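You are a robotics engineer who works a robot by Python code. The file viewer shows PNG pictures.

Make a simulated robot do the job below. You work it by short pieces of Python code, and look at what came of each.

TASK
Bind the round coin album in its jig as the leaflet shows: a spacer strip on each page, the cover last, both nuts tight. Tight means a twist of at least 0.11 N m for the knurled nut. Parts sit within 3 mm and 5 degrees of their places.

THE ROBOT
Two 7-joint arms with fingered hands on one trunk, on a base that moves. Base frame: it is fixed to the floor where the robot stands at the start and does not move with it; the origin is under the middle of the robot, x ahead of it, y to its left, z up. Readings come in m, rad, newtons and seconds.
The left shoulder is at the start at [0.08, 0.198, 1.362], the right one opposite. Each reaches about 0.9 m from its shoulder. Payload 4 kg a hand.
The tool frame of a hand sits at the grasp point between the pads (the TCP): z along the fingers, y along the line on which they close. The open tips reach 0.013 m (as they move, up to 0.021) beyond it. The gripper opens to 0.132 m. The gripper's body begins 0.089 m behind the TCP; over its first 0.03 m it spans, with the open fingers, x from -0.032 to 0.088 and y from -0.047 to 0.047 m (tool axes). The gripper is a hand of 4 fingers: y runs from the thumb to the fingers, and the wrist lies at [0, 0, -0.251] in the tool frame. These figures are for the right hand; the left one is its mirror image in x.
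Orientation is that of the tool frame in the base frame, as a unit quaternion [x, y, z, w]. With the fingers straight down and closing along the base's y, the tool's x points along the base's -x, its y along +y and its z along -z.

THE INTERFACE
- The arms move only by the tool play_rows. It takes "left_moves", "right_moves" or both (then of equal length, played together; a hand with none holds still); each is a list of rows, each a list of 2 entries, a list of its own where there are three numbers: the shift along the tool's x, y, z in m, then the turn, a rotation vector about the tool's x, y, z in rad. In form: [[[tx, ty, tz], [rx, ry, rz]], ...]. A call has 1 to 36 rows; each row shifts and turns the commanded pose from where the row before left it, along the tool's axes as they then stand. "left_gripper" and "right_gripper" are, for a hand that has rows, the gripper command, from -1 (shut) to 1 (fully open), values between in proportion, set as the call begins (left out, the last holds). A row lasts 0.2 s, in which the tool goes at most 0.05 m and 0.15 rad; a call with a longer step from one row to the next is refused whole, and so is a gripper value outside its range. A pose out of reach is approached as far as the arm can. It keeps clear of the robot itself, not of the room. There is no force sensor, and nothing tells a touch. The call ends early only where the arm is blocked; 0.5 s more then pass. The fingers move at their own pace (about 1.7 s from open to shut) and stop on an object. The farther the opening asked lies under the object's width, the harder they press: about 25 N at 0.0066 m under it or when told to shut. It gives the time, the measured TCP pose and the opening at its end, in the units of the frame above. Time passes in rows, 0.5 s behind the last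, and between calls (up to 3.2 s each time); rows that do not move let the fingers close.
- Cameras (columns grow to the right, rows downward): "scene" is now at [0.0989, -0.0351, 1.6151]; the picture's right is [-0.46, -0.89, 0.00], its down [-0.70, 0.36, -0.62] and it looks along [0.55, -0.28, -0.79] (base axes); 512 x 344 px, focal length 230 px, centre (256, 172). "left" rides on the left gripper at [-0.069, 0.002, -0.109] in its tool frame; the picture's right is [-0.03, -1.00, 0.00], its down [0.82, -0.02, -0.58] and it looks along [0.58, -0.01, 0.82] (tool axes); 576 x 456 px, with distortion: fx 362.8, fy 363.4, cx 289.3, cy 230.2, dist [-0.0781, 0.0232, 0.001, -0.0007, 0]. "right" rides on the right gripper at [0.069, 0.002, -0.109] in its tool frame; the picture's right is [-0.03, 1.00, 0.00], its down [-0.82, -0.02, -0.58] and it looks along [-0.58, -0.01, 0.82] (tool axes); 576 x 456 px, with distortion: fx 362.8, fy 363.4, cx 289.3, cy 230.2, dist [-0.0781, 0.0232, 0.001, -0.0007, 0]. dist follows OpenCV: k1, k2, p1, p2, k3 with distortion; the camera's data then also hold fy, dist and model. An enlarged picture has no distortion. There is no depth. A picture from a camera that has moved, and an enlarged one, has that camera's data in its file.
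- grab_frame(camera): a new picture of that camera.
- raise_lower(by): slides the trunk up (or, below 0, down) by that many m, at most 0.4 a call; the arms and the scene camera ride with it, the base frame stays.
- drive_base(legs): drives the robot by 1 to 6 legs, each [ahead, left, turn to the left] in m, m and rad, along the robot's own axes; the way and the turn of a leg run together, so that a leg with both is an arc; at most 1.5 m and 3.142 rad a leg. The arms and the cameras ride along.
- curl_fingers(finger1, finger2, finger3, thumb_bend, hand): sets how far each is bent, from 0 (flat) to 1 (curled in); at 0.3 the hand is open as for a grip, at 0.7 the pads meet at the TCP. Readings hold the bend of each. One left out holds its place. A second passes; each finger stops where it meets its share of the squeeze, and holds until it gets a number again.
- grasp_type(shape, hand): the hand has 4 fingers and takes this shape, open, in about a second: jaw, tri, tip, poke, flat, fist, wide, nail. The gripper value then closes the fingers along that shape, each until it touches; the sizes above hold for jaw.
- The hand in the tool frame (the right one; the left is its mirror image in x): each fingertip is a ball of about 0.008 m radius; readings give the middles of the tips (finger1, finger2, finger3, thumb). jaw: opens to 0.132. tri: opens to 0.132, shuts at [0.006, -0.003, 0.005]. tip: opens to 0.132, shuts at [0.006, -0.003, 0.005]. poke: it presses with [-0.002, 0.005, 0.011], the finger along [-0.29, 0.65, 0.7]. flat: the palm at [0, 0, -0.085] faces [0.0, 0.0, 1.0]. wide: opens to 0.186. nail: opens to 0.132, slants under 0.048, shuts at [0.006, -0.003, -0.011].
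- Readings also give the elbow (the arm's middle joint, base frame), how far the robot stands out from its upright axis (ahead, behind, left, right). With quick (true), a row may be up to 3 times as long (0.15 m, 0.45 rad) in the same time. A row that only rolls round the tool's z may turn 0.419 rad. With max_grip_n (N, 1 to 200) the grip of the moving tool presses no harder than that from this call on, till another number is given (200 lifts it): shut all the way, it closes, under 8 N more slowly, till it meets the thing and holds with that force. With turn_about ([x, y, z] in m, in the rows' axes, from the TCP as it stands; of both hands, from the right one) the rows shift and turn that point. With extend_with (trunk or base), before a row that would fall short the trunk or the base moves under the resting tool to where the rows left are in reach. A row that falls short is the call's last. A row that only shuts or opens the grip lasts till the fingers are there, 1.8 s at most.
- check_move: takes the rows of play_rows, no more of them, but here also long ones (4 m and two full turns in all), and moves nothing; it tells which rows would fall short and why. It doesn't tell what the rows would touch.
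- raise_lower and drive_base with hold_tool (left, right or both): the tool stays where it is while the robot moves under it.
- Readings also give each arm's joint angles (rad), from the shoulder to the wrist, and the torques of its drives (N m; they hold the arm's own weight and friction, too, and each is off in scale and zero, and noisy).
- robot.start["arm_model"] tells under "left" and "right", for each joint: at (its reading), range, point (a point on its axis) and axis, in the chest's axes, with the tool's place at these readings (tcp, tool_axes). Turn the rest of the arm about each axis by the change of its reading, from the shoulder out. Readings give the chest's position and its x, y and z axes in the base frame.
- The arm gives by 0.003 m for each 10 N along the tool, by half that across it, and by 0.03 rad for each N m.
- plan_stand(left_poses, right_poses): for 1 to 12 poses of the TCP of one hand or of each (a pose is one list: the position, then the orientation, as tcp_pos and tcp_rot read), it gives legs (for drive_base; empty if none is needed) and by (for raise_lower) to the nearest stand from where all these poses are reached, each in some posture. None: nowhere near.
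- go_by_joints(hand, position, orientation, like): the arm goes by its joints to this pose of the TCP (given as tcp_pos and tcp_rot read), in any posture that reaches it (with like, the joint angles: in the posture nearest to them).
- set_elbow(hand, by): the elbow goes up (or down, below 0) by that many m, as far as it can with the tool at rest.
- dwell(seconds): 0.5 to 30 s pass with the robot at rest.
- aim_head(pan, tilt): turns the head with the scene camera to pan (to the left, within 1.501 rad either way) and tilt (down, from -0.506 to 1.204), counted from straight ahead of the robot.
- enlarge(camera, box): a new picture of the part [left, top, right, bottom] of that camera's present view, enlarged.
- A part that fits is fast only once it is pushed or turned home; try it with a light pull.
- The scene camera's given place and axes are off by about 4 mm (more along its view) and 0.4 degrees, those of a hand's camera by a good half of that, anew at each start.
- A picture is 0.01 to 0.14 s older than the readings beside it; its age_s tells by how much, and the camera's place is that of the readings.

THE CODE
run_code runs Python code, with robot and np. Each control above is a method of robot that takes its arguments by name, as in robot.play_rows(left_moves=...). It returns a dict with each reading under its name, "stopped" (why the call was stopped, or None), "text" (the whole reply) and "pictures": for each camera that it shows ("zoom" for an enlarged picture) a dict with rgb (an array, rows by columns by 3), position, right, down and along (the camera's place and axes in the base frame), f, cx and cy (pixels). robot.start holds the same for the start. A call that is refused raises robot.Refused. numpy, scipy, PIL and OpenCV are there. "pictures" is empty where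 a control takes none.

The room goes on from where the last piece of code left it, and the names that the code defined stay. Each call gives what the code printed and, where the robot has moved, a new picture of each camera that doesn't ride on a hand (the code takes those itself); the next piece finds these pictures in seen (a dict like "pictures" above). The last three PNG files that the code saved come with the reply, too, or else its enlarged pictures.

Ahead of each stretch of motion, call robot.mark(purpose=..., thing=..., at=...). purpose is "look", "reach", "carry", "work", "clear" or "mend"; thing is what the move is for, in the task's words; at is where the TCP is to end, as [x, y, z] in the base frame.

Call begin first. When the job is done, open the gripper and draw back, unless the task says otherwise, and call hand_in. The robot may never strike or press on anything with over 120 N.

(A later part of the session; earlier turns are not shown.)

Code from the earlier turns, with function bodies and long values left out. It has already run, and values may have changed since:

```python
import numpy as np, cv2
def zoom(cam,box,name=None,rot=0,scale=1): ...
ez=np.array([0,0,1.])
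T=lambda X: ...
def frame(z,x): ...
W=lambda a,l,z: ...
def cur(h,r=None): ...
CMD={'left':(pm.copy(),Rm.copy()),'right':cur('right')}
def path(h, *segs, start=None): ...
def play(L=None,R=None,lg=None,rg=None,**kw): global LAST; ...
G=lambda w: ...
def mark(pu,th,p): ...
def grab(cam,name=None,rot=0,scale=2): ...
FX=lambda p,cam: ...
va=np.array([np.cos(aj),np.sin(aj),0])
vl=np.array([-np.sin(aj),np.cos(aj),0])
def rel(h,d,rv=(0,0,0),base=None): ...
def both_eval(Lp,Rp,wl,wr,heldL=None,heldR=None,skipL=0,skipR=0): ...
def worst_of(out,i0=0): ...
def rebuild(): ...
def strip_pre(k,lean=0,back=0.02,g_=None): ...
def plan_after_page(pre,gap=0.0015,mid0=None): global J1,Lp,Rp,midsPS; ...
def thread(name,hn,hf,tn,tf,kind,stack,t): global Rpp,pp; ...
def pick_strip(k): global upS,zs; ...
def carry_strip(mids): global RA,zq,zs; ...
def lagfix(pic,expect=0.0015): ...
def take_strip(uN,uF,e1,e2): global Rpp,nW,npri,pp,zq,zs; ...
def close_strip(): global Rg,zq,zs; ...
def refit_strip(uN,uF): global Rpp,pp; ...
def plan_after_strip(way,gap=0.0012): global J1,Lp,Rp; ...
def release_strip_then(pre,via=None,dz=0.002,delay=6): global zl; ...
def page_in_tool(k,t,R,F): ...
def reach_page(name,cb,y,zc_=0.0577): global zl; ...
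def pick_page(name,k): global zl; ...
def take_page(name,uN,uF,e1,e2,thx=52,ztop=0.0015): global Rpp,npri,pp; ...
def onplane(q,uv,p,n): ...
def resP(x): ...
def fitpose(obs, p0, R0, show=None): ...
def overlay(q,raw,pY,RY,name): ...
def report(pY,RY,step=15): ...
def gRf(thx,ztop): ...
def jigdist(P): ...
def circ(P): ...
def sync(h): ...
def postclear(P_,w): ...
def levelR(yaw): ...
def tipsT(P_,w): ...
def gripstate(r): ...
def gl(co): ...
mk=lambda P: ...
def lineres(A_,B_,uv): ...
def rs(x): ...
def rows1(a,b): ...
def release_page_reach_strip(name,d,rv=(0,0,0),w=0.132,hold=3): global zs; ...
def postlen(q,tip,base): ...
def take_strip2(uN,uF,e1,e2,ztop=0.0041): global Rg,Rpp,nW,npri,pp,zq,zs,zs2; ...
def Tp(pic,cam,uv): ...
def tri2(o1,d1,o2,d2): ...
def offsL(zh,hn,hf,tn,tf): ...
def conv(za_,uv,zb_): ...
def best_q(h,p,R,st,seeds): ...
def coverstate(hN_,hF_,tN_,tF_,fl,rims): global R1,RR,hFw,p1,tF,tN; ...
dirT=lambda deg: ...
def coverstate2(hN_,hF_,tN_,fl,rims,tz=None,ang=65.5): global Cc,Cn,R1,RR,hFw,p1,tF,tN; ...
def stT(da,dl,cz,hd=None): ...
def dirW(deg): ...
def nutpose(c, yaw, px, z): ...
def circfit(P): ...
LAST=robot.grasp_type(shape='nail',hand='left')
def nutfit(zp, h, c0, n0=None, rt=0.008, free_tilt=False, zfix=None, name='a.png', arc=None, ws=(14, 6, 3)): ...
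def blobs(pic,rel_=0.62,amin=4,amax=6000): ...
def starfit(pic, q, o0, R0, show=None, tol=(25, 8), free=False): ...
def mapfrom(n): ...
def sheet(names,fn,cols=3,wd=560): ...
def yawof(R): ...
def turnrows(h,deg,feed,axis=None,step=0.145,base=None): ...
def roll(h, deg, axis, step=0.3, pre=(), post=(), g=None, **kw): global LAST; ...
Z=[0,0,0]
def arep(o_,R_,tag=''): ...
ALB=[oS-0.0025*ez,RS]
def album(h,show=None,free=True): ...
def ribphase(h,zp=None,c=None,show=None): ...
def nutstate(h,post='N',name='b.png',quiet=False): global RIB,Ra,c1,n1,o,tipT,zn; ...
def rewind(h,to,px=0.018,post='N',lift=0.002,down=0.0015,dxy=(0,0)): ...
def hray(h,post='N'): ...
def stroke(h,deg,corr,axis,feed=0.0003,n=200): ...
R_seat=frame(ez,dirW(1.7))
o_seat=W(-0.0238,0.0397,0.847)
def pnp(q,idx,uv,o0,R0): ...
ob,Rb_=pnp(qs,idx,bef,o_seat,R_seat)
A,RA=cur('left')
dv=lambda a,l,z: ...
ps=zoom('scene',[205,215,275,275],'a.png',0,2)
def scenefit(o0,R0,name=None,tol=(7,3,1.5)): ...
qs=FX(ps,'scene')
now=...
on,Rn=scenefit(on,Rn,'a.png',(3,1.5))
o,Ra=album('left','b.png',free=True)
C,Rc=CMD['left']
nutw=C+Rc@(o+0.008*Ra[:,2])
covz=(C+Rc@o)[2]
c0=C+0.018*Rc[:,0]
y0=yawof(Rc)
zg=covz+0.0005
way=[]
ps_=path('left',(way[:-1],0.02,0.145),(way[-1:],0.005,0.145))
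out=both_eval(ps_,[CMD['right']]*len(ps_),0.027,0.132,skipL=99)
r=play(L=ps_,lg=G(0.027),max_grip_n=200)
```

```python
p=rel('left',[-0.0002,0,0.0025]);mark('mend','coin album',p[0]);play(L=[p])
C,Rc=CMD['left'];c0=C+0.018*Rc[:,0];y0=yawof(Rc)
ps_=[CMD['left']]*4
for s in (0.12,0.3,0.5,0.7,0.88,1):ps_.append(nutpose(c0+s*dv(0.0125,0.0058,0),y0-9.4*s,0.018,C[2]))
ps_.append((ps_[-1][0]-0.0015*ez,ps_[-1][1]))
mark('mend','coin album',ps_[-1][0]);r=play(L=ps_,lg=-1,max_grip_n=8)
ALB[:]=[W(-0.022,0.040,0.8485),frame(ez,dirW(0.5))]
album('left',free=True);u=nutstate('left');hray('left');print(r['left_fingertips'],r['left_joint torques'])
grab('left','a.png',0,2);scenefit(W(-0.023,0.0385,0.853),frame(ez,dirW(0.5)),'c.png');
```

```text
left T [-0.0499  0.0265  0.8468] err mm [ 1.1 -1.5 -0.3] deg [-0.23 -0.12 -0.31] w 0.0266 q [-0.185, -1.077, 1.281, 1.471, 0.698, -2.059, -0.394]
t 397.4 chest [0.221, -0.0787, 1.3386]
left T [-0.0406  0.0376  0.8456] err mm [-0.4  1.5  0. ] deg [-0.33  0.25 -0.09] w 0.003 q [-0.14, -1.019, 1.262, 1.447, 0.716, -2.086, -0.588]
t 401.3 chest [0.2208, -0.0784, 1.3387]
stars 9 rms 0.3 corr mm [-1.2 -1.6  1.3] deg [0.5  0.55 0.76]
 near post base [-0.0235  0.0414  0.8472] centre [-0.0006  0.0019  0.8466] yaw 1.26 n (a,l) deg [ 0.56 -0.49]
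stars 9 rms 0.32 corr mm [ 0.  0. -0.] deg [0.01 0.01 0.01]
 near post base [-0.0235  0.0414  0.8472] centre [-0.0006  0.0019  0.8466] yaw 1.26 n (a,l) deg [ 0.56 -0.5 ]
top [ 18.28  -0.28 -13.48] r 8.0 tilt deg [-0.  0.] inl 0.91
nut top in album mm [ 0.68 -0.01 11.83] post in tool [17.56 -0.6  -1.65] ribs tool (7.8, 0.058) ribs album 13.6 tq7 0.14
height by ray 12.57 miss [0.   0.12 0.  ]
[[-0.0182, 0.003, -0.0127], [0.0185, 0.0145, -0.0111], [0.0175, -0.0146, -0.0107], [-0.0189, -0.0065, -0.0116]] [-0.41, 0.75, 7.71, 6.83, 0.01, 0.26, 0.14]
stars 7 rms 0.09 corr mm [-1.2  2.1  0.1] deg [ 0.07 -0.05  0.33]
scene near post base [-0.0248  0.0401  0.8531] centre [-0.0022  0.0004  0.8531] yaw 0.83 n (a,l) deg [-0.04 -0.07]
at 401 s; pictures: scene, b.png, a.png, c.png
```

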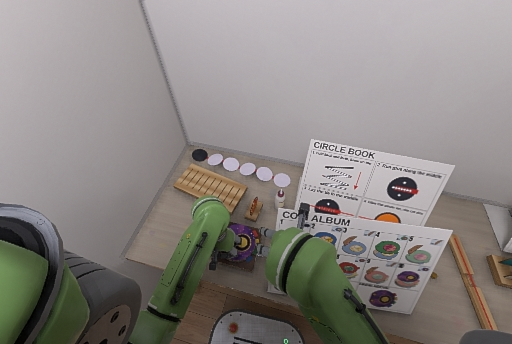

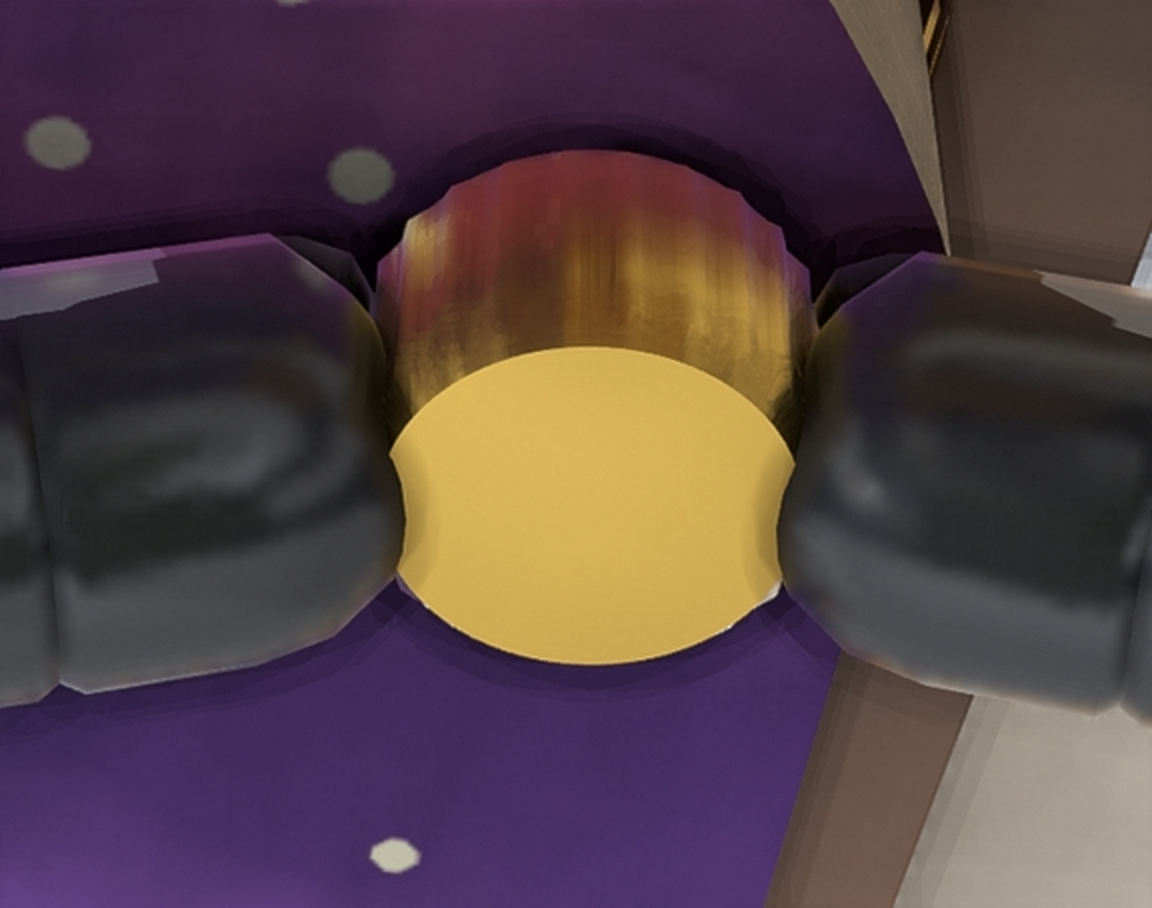

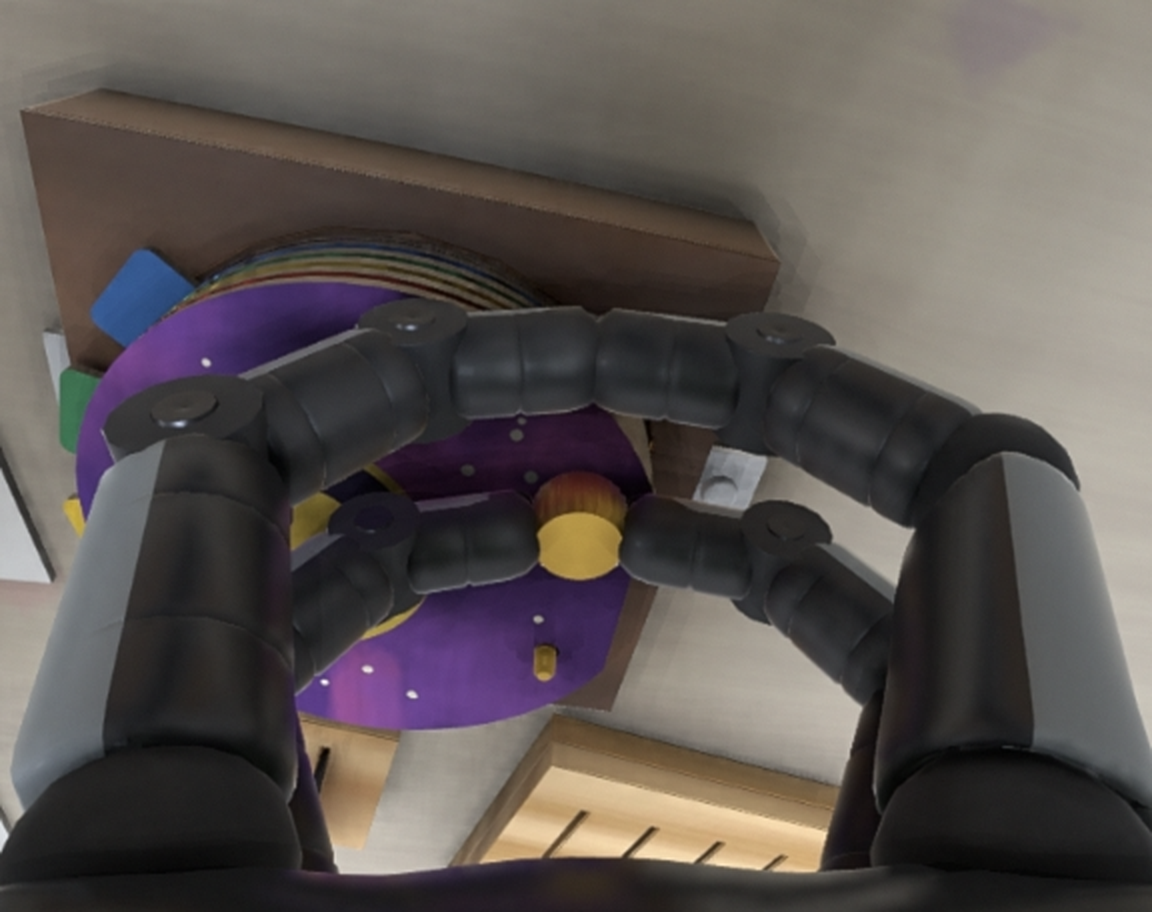

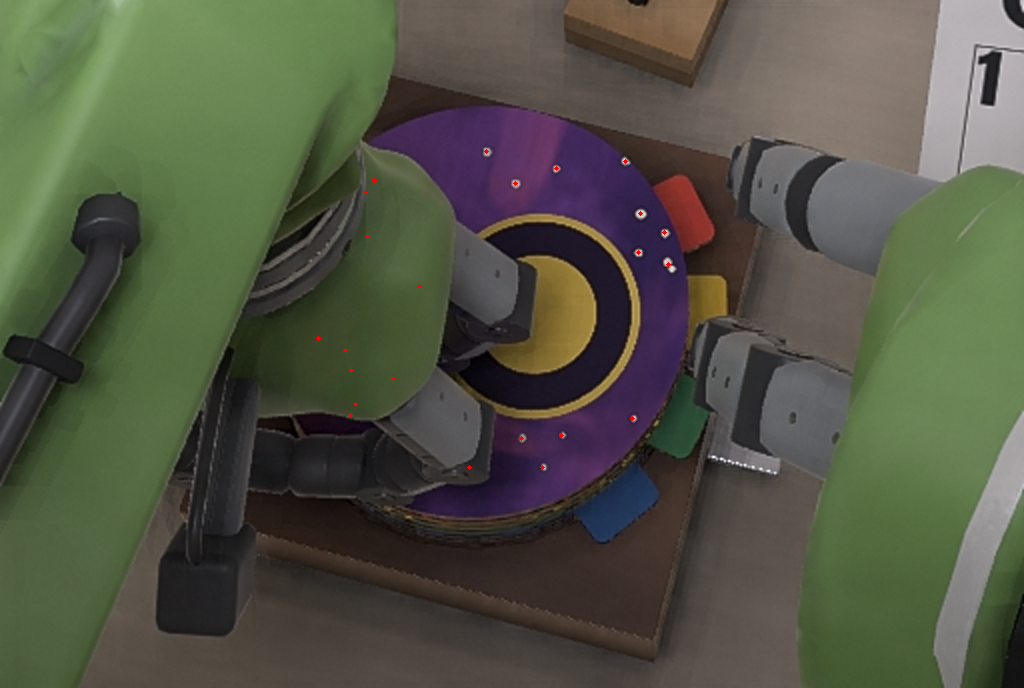

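```python
p=rel('left',[0,0,0.0017]);mark('reach','knurled nut',p[0]);r=play(L=[CMD['left'],p],lg=G(0.024),max_grip_n=200)
album('left',free=True);u=nutstate('left');hray('left');print(r['left_fingertips'],r['left_joint torques'])
scenefit(W(-0.0248,0.0401,0.853),frame(ez,dirW(0.8)),None,(3,1.5));
zoom('left',[130,100,330,200],'a.png',0,2);
```

```text
left T [-0.0392  0.0343  0.8445] err mm [-0.1 -2.   0.6] deg [-0.33  0.25 -0.09] w 0.0235 q [-0.14, -1.014, 1.258, 1.443, 0.714, -2.08, -0.592]
t 402.5 chest [0.2211, -0.0787, 1.3386]
stars 8 rms 0.19 corr mm [0.7 3.2 1. ] deg [-0.28 -0.27 -0.06]
 near post base [-0.0222  0.0383  0.8462] centre [ 0.0006 -0.0012  0.846 ] yaw 1.2 n (a,l) deg [ 0.29 -0.23]
stars 8 rms 0.16 corr mm [-0.  0. -0.] deg [0.01 0.01 0.02]
 near post base [-0.0222  0.0383  0.8463] centre [ 0.0006 -0.0012  0.846 ] yaw 1.22 n (a,l) deg [ 0.3  -0.24]
top [ 17.74  -0.6  -14.26] r 8.0 tilt deg [-0. -0.] inl 0.95
nut top in album mm [ 0.35 -0.02 12.43] post in tool [17.39 -0.81 -1.83] ribs tool (7.8, 0.058) ribs album 13.5 tq7 0.17
height by ray 12.81 miss [0.   0.08 0.  ]
[[-0.0182, 0.0199, -0.0109], [0.0177, 0.0195, -0.011], [0.018, -0.0205, -0.0098], [-0.018, -0.0198, -0.0103]] [-0.26, 0.96, 6.95, 6.65, -0.1, -0.02, 0.17]
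stars 6 rms 0.07 corr mm [-0.2  0.   0.8] deg [0.14 0.03 0.04]
scene near post base [-0.025   0.0401  0.8538] centre [-0.0025  0.0004  0.8537] yaw 0.84 n (a,l) deg [ 0.03 -0.14]
at 403 s; pictures: scene, b.png, a.png
```

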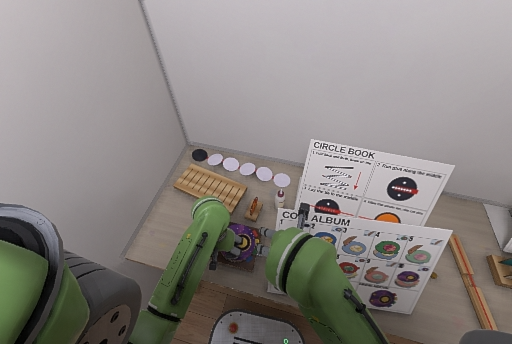

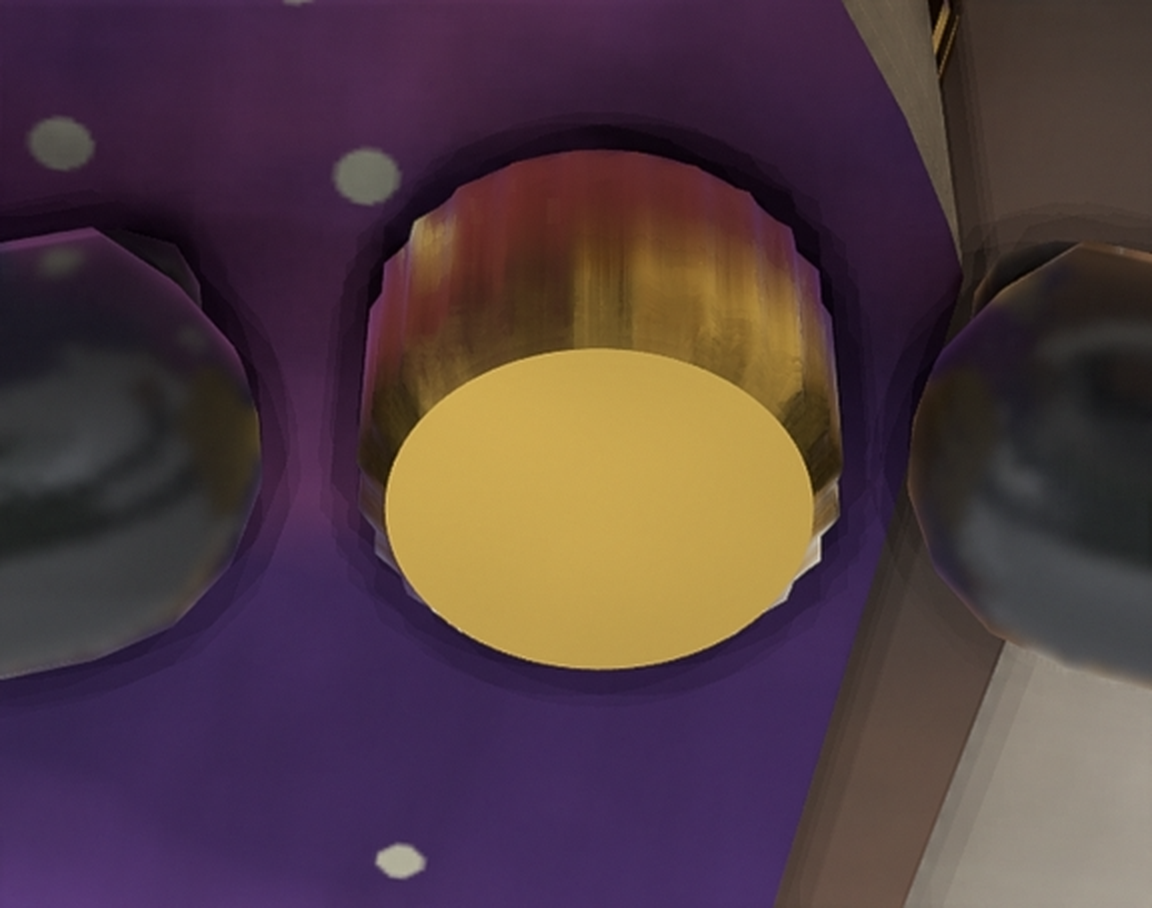

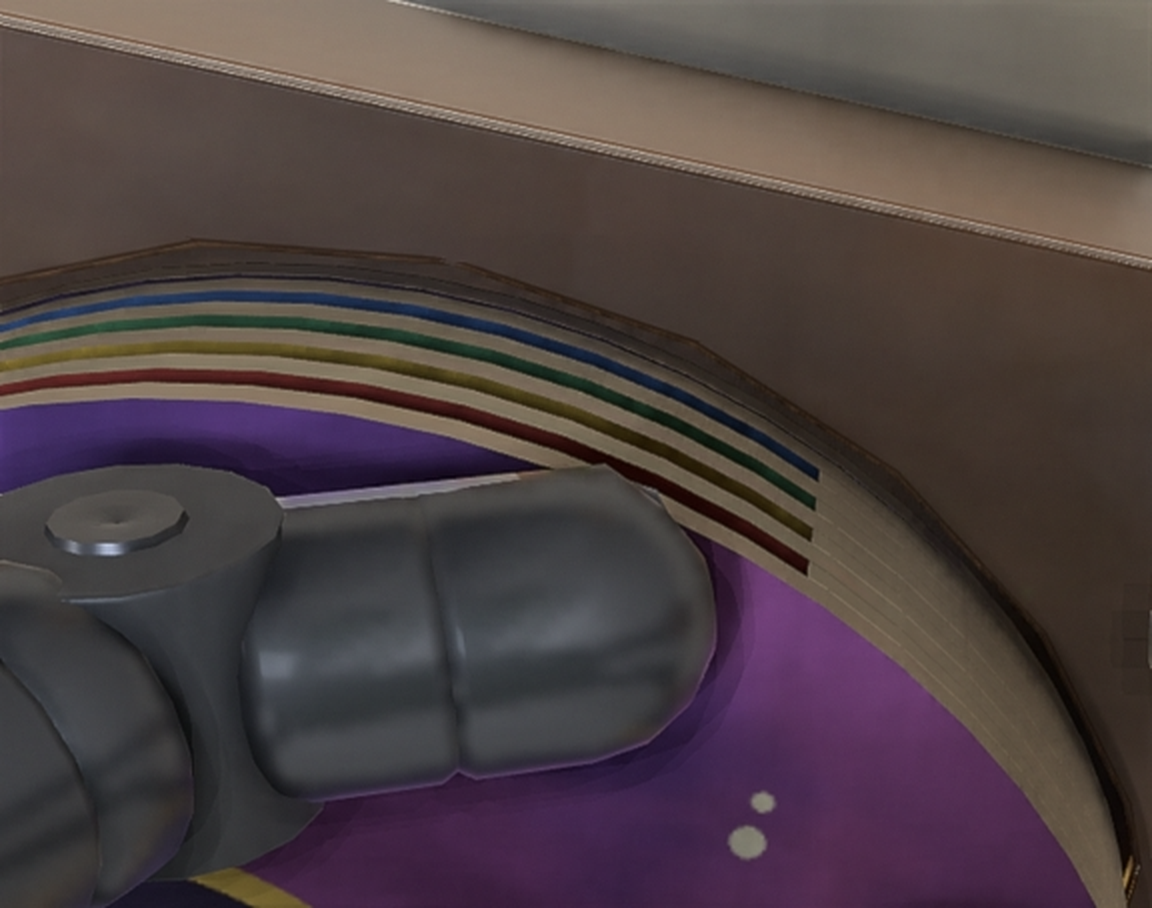

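```python
def check(h,post='N',name='b.png'):
    album(h,free=True);u=nutstate(h,post,name);hray(h,post);print('tips',LAST[h+'_fingertips'],'tq',LAST[h+'_joint torques']);return u
r=roll('left',10,[0.0175,-0.0005,0],step=0.06,pre=[[-0.0003,-0.0004,0.001],[0,0,0.001],Z],g=-1,max_grip_n=200)
check('left');scenefit(W(-0.0248,0.0401,0.853),frame(ez,dirW(0.8)),None,(5,2));
```

```text
left t 404.2 yaw 0.5 err mm [ 1.5 -1.7  2.4] deg [ 0.09 -0.13 -0.13] tips [[0.0177, 0.01, -0.0115], [0.0177, -0.0193, -0.0107]] q7 -0.766 tq [-0.24, -1.01, 0.17]
stars 8 rms 0.27 corr mm [-2.  -0.9 -1.7] deg [-0.2  -0.31  0.72]
 near post base [-0.0242  0.0393  0.848 ] centre [-0.0009  0.      0.848 ] yaw 1.94 n (a,l) deg [-0.02 -0.04]
stars 7 rms 1.86 corr mm [-4.3 -1.9 -5. ] deg [-0.43 -2.21  0.8 ]
 near post base [-0.0285  0.0411  0.853 ] centre [-0.0047  0.0022  0.8542] yaw 2.74 n (a,l) deg [-2.25  0.29]
top [ 22.26  -7.13 -10.68] r 8.0 tilt deg [-0. -0.] inl 0.16
nut top in album mm [12.5   4.06  1.56] post in tool [10.   -2.56 -8.69] ribs tool (3.2, 0.029) ribs album 5.5 tq7 0.17
height by ray 16.53 miss [-0.35 -3.12  0.04]
tips [[-0.0182, 0.0038, -0.0114], [0.0177, 0.01, -0.0115], [0.0177, -0.0193, -0.0107], [-0.0179, -0.0072, -0.0107]] tq [-0.06, -1.37, 5.29, 5.11, -0.24, -1.01, 0.17]
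stars 1 rms 0.01 corr mm [-0.2  3.  -0. ] deg [ 0.   -0.   -0.05]
scene near post base [-0.026   0.0428  0.853 ] centre [-0.0035  0.0031  0.853 ] yaw 0.75 n (a,l) deg [-0. -0.]
at 405 s; pictures: scene, b.png
```

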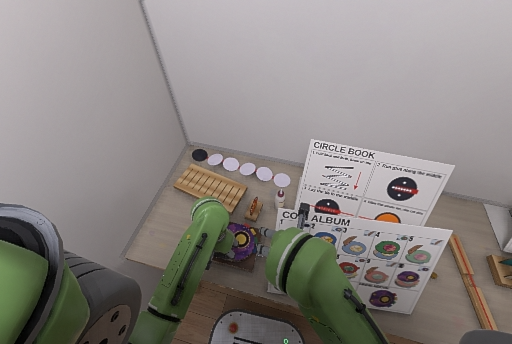

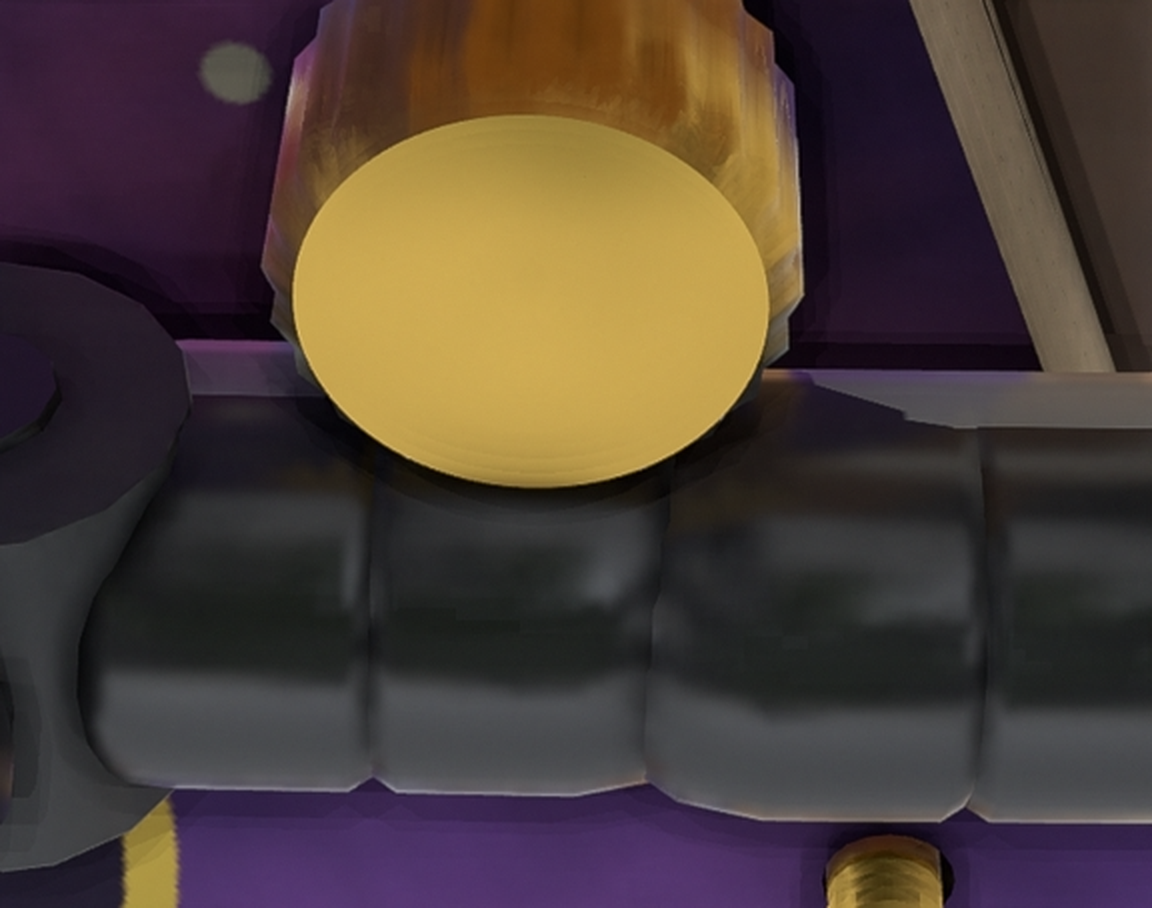

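```python
pl=grab('left','a.png',0,2)
pr=grab('right','b.png',0,2)
ps=zoom('scene',[205,215,275,275],'c.png',0,2)
rr_=robot.grab_frame(camera='left');print({k:v for k,v in rr_.items() if k.startswith('left') or k=='time'})
```

```text
{}
at 405 s; pictures: a.png, b.png, c.png
```

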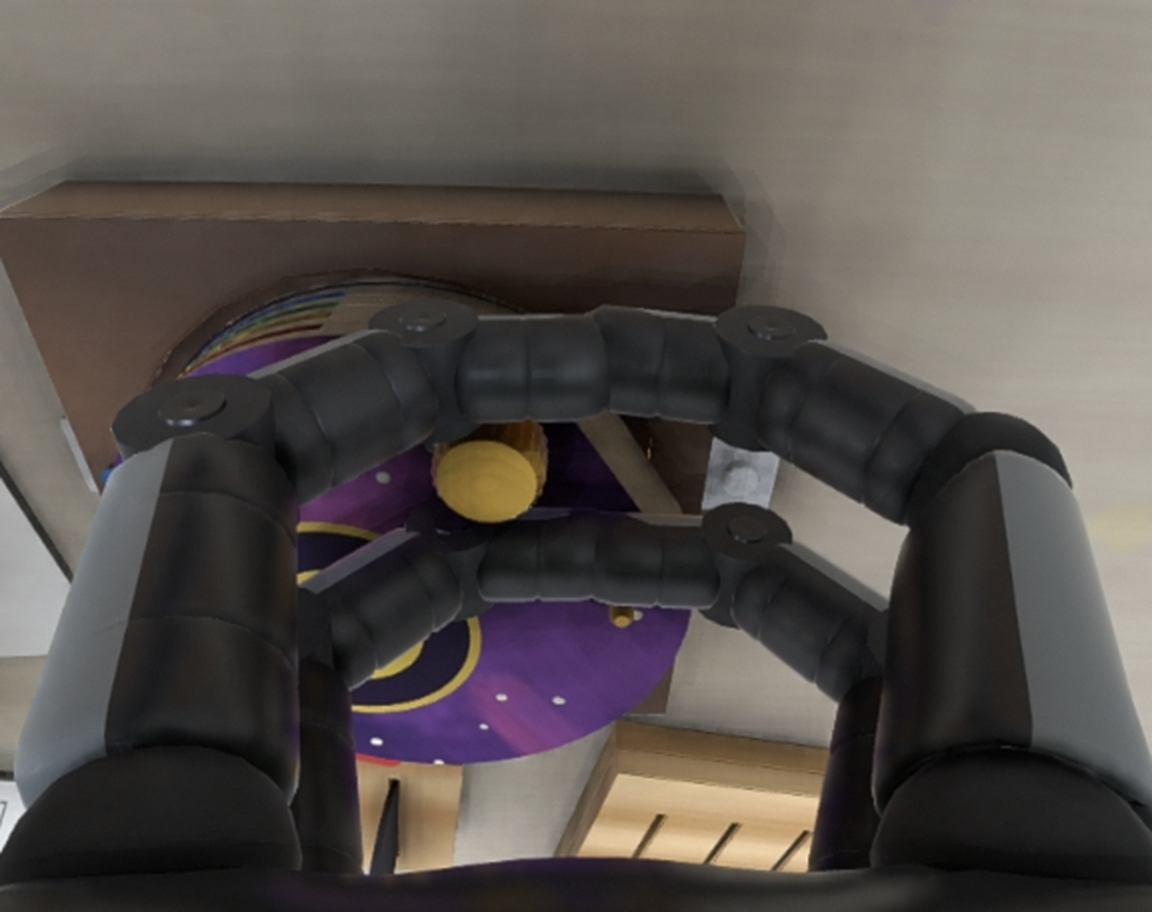

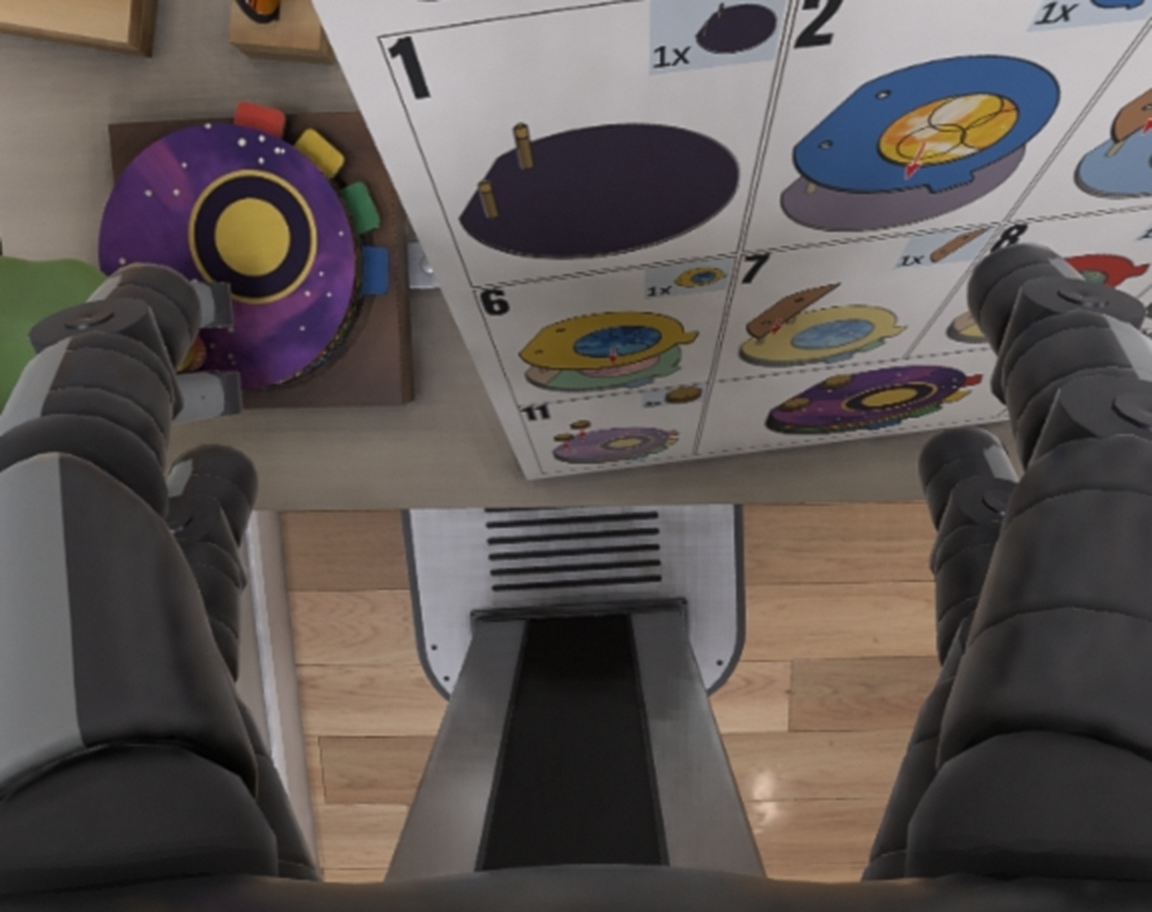

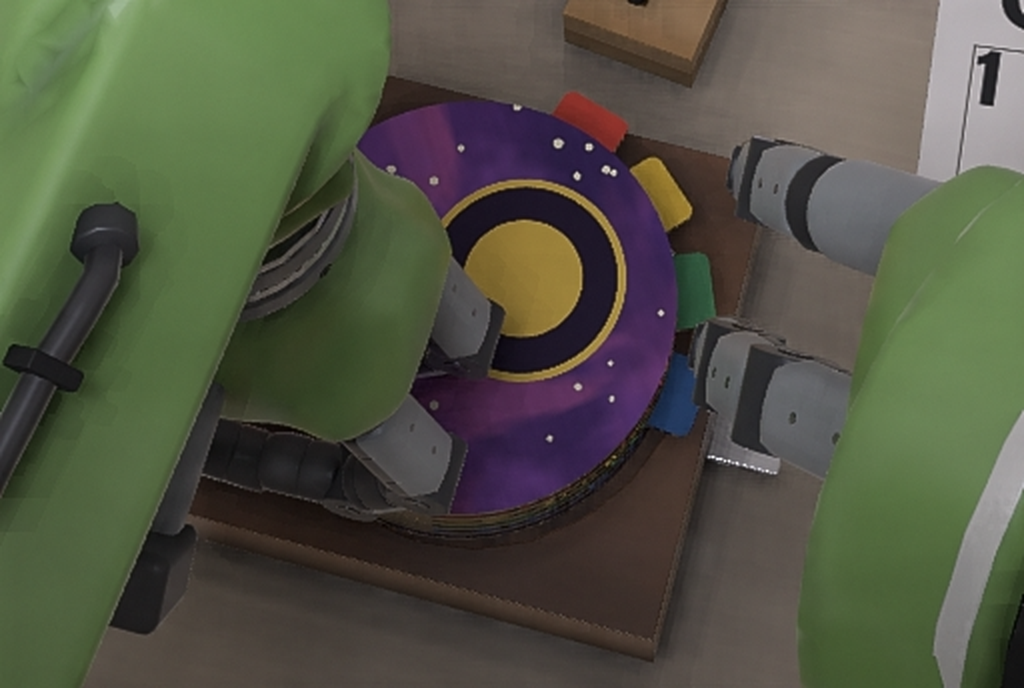

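```python
qs=FX(ps,'scene')
now=np.array([(391,169),(434,181),(461,148),(517,106),(558,143),(589,147),(577,176),(613,172),(661,313),(611,363),(578,386),(612,399),(550,438)],float)
on,Rn=pnp(qs,[2,6,10,11,12,15,14,17,20,19,16,18,13],now,o_seat,frame(ez,dirW(30)));arep(on,Rn,'now')
on,Rn=scenefit(on,Rn,'a.png',(3,1.5))
ALB[:]=[on+ dv(0.002,0,-0.0062),Rn]
o,Ra=album('left','b.png',free=True);o,Ra=album('left','b.png',free=True);print(np.round(o*1e3,1));print(np.round(Ra,3))
for nm,pt in [('near corner',[-0.008,0.0125,-0.024]),('far corner',[0.052,0.0125,-0.024]),('near',[-0.039,-0.04,-0.024]),('far',[0.083,-0.04,-0.024]),('right',[0.022,-0.101,-0.024]),('centre',[0.022,-0.04,-0.024])]:print(nm,T(ALB[0]+ALB[1]@pt))
print(T(CMD['left'][0]))
print(robot.check_move(left_moves=[[Z,Z]])['text'][:900])
```

```text
rms 0.9
now near post base [-0.043   0.0238  0.8586] centre [-0.0026  0.0026  0.8574] yaw 33.46 n (a,l) deg [ 0.91 -1.56]
stars 8 rms 0.11 corr mm [ 0.2  0.2 -0.4] deg [-0.07  0.05 -0.  ]
scene near post base [-0.0429  0.024   0.8582] centre [-0.0025  0.0028  0.8571] yaw 33.45 n (a,l) deg [ 0.92 -1.48]
stars 5 rms 0.11 corr mm [2.  0.2 0.8] deg [-0.5  -0.38 -0.23]
 near post base [-0.0388  0.0238  0.8513] centre [0.0015 0.0024 0.8506] yaw 33.21 n (a,l) deg [ 0.32 -1.27]
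stars 5 rms 0.1 corr mm [ 0. -0.  0.] deg [-0.02 -0.   -0.  ]
 near post base [-0.0388  0.0238  0.8513] centre [0.0015 0.0024 0.8506] yaw 33.21 n (a,l) deg [ 0.32 -1.26]
[-0.4 14.7 -7. ]
[[ 0.841 -0.541  0.007]
 [-0.541 -0.841  0.02 ]
 [-0.005 -0.02  -1.   ]]
near corner [-0.0524  0.0304  0.8275]
far corner [-0.0022  0.0633  0.8279]
near [-0.0496 -0.0305  0.8261]
far [0.0524 0.0363 0.827 ]
right [ 0.0348 -0.0481  0.8253]
centre [0.0014 0.0029 0.8266]
[-0.0405  0.0396  0.8419]
every row is in reach
left fingertips at the last pose, as now bent (base frame): [[0.554, -0.002, 0.856], [0.588, -0.013, 0.857], [0.59, -0.006, 0.858], [0.554, 0.004, 0.854]]
at 405 s; pictures: scene, a.png, b.png
```

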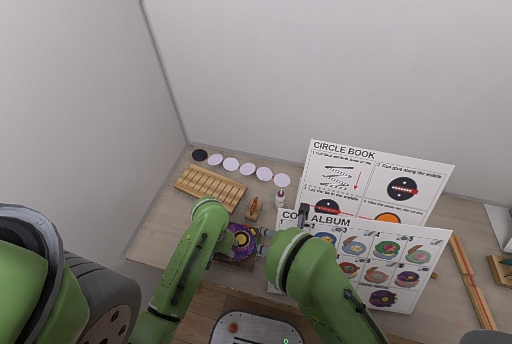

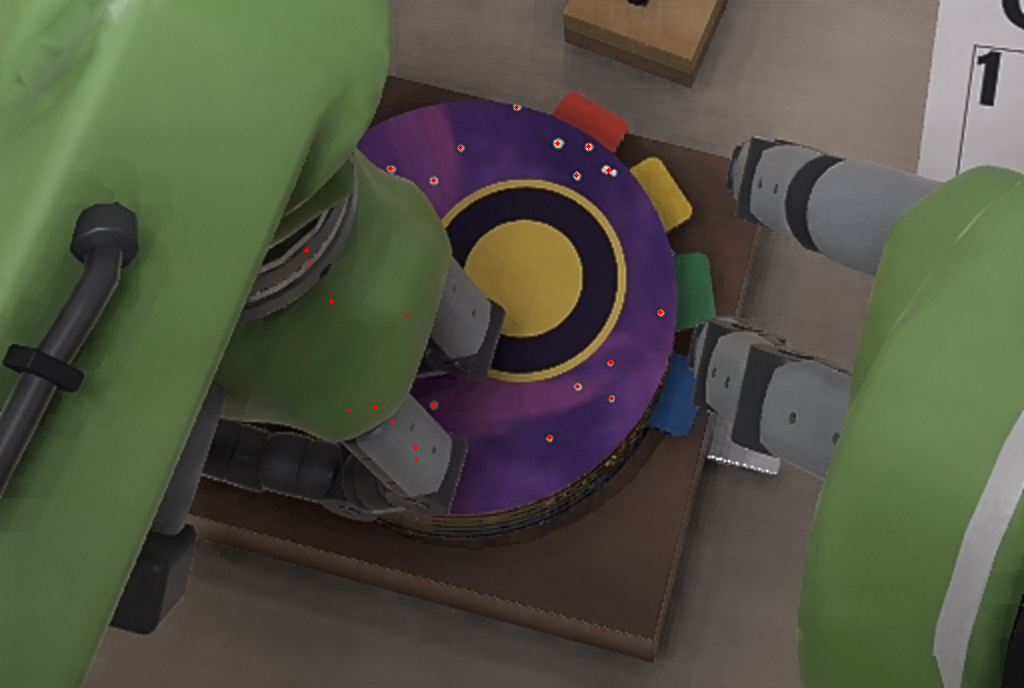

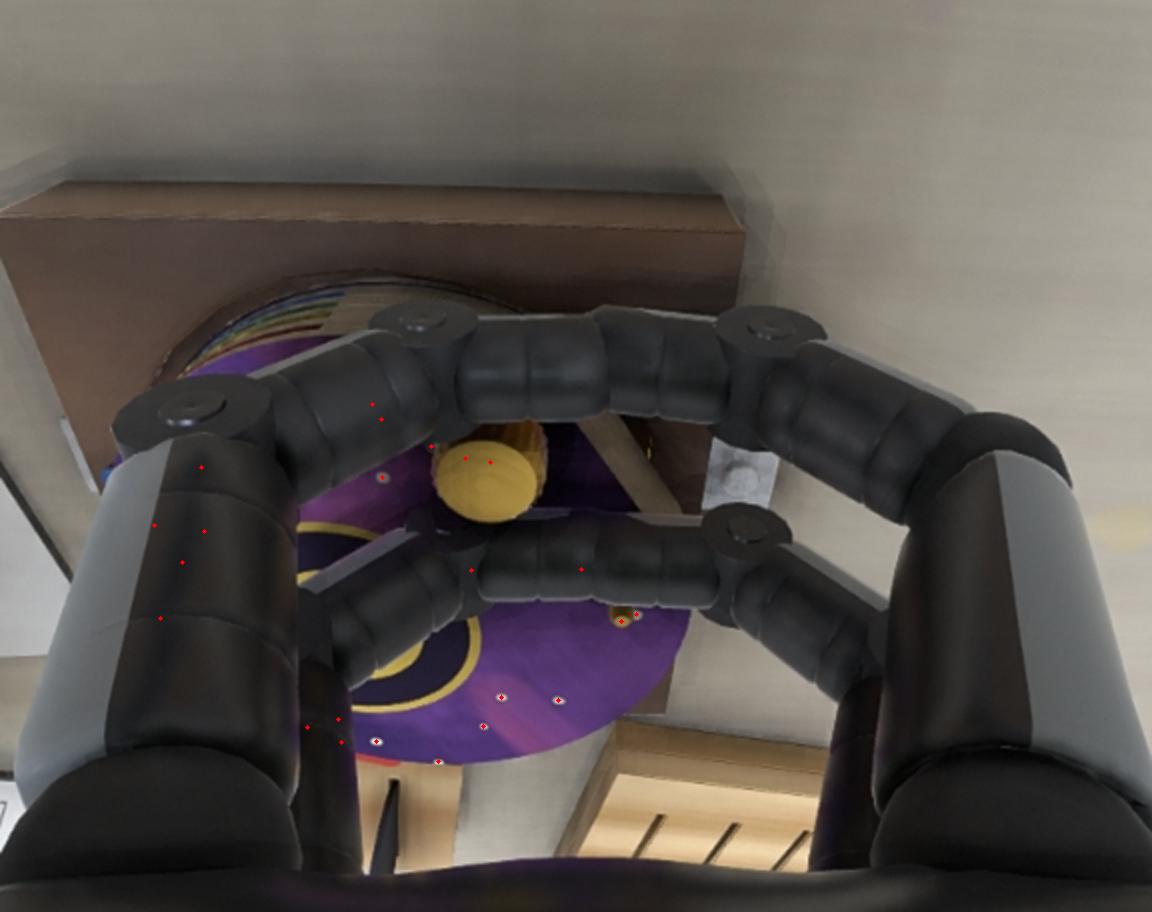

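```python
C,Rc=CMD['left']
ps_=[(C+dv(0.0005,0,z),Rc) for z in (0.004,0.008,0.013,0.021,0.033,0.048)]
mark('mend','coin album',ps_[-1][0]);r=play(L=ps_)
r=robot.grasp_type(shape='jaw',hand='left');LAST=r;print(r['left_fingertips'],r['time'])
on,Rn=scenefit(on,Rn,'a.png',(7,3,1.5))
ALB[:]=[on+ dv(0.002,0,-0.0062),Rn]
o,Ra=album('left',free=True);o,Ra=album('left','b.png',free=True);print(np.round(o*1e3,1))
```

```text
left T [-0.0409  0.0388  0.8901] err mm [-1.2 -0.4  0.2] deg [ 0.    0.   -0.13] w 0.0002 q [-0.136, -1.091, 1.377, 1.503, 0.799, -2.239, -0.672]
t 406.8 chest [0.2211, -0.0788, 1.3386]
[[-0.0179, 0.0669, 0.0073], [0.018, 0.0699, 0.0072], [0.0182, -0.0714, 0.0058], [-0.0187, -0.069, 0.0071]] 407.7
stars 8 rms 0.11 corr mm [-1.1 -1.7 -0.2] deg [-0.18 -0.11  1.12]
scene near post base [-0.0434  0.0221  0.858 ] centre [-0.0026  0.0016  0.857 ] yaw 34.57 n (a,l) deg [ 0.73 -1.39]
stars 17 rms 0.22 corr mm [-0.7 -0.3  3. ] deg [-0.64 -0.09 -0.06]
 near post base [-0.0421  0.0223  0.8488] centre [-0.0013  0.0018  0.8483] yaw 34.51 n (a,l) deg [ 0.29 -0.92]
stars 17 rms 0.21 corr mm [-0.  0.  0.] deg [ 0.   -0.03  0.  ]
 near post base [-0.0421  0.0223  0.8488] centre [-0.0013  0.0018  0.8483] yaw 34.51 n (a,l) deg [ 0.27 -0.93]
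[-1.2 16.7 41. ]
at 408 s; pictures: scene, a.png, b.png
```

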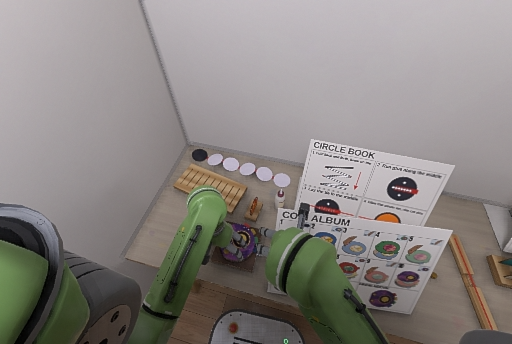

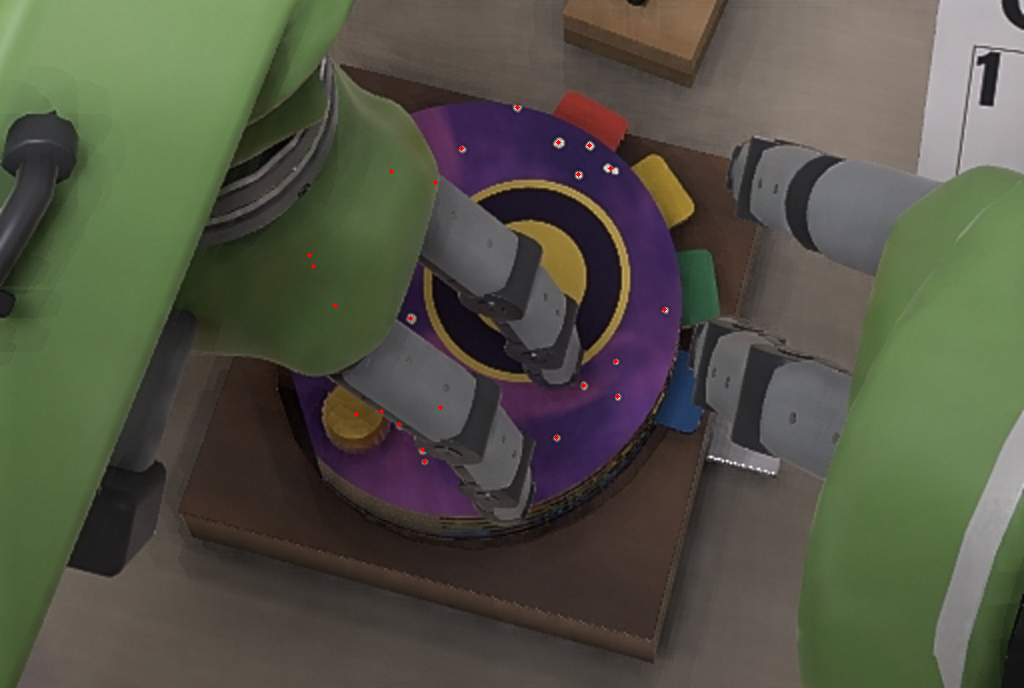

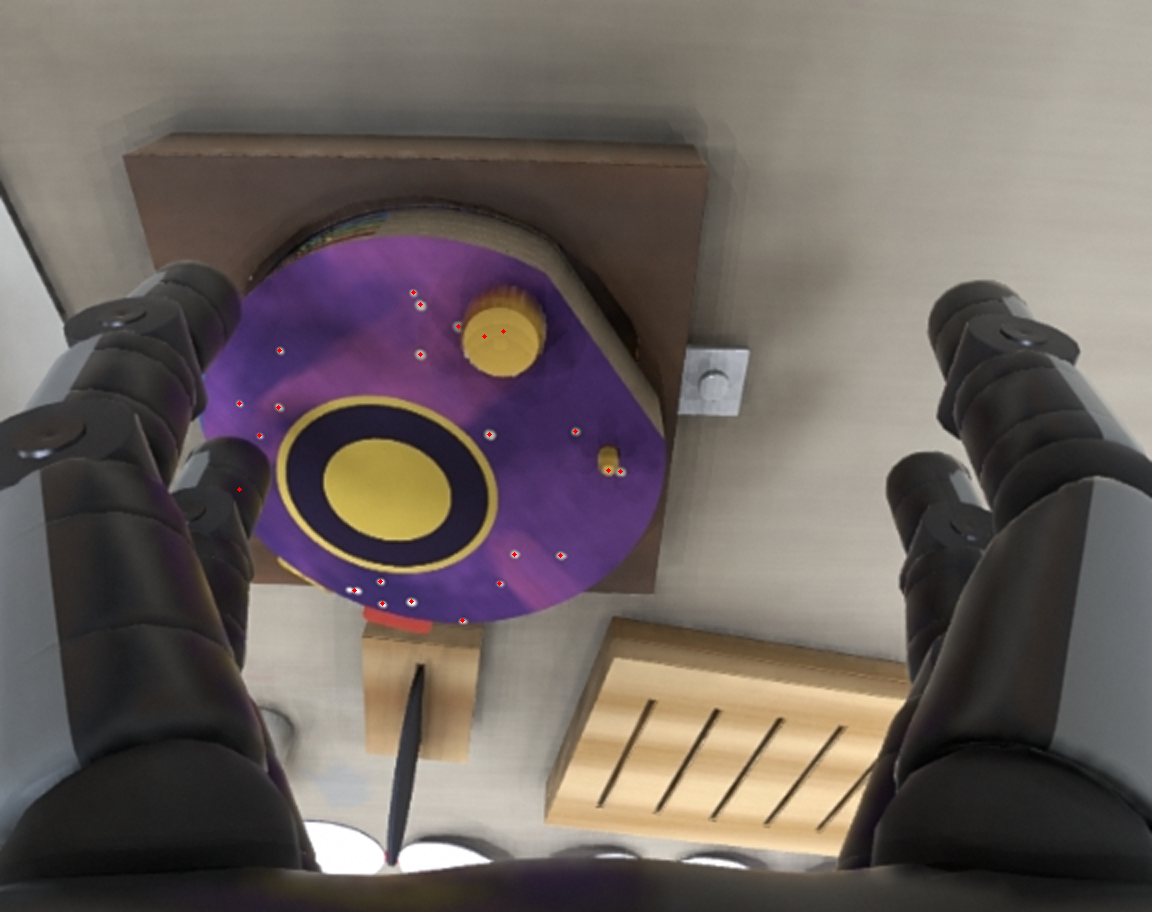

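```python
C,Rc=CMD['left'];nutw=C+Rc@(o+0.008*Ra[:,2]);covz=(C+Rc@o)[2];print(T(nutw),covz)
c0=C+0.018*Rc[:,0];y0=yawof(Rc);Y1=148
ss=[0.05,0.15,0.26,0.37,0.48,0.59,0.70,0.81,0.92,1]
ps_=[nutpose(c0*(1-s)+nutw*s,y0+(Y1-y0)*s,0.018,C[2]*(1-s)+(covz+0.035)*s) for s in ss]
out=both_eval(ps_,[CMD['right']]*len(ps_),0.06,0.132,skipL=99);m=worst_of(out);print(np.round(out[-1][2],2))
assert m>0.005
mark('mend','knurled nut',ps_[-1][0]);r=play(L=ps_,lg=G(0.028),max_grip_n=200,quick=True)
print(r['left_fingertips'])
o,Ra=album('left','a.png',free=True);print(np.round(o*1e3,1))
```

```text
[-0.041   0.0228  0.8569] 0.8488960073624707
{'Ljig': 0.019, 'Larms': 0.025, 'Lcol': 0.023}
[-0.23 -1.15  1.57  1.29  0.72 -2.1   1.91]
left T [-0.0243  0.0129  0.8839] err mm [ 1.2 -0.8  0. ] deg [-0.4  -0.32 -0.08] w 0.0252 q [-0.223, -1.18, 1.613, 1.244, 0.698, -2.058, 1.883]
t 410.3 chest [0.2212, -0.0788, 1.3386]
[[-0.0175, 0.0205, 0.0052], [0.0184, 0.0199, 0.005], [0.0175, -0.0199, 0.0056], [-0.0181, -0.0207, 0.0043]]
stars 11 rms 0.71 corr mm [-2.6  0.8  0.4] deg [-1.01 -0.83  0.28]
 near post base [-0.0394  0.0216  0.8484] centre [0.0015 0.0013 0.8489] yaw 34.78 n (a,l) deg [-0.99 -0.58]
[17.7 -0.7 35.3]
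at 410 s; pictures: scene, a.png
```

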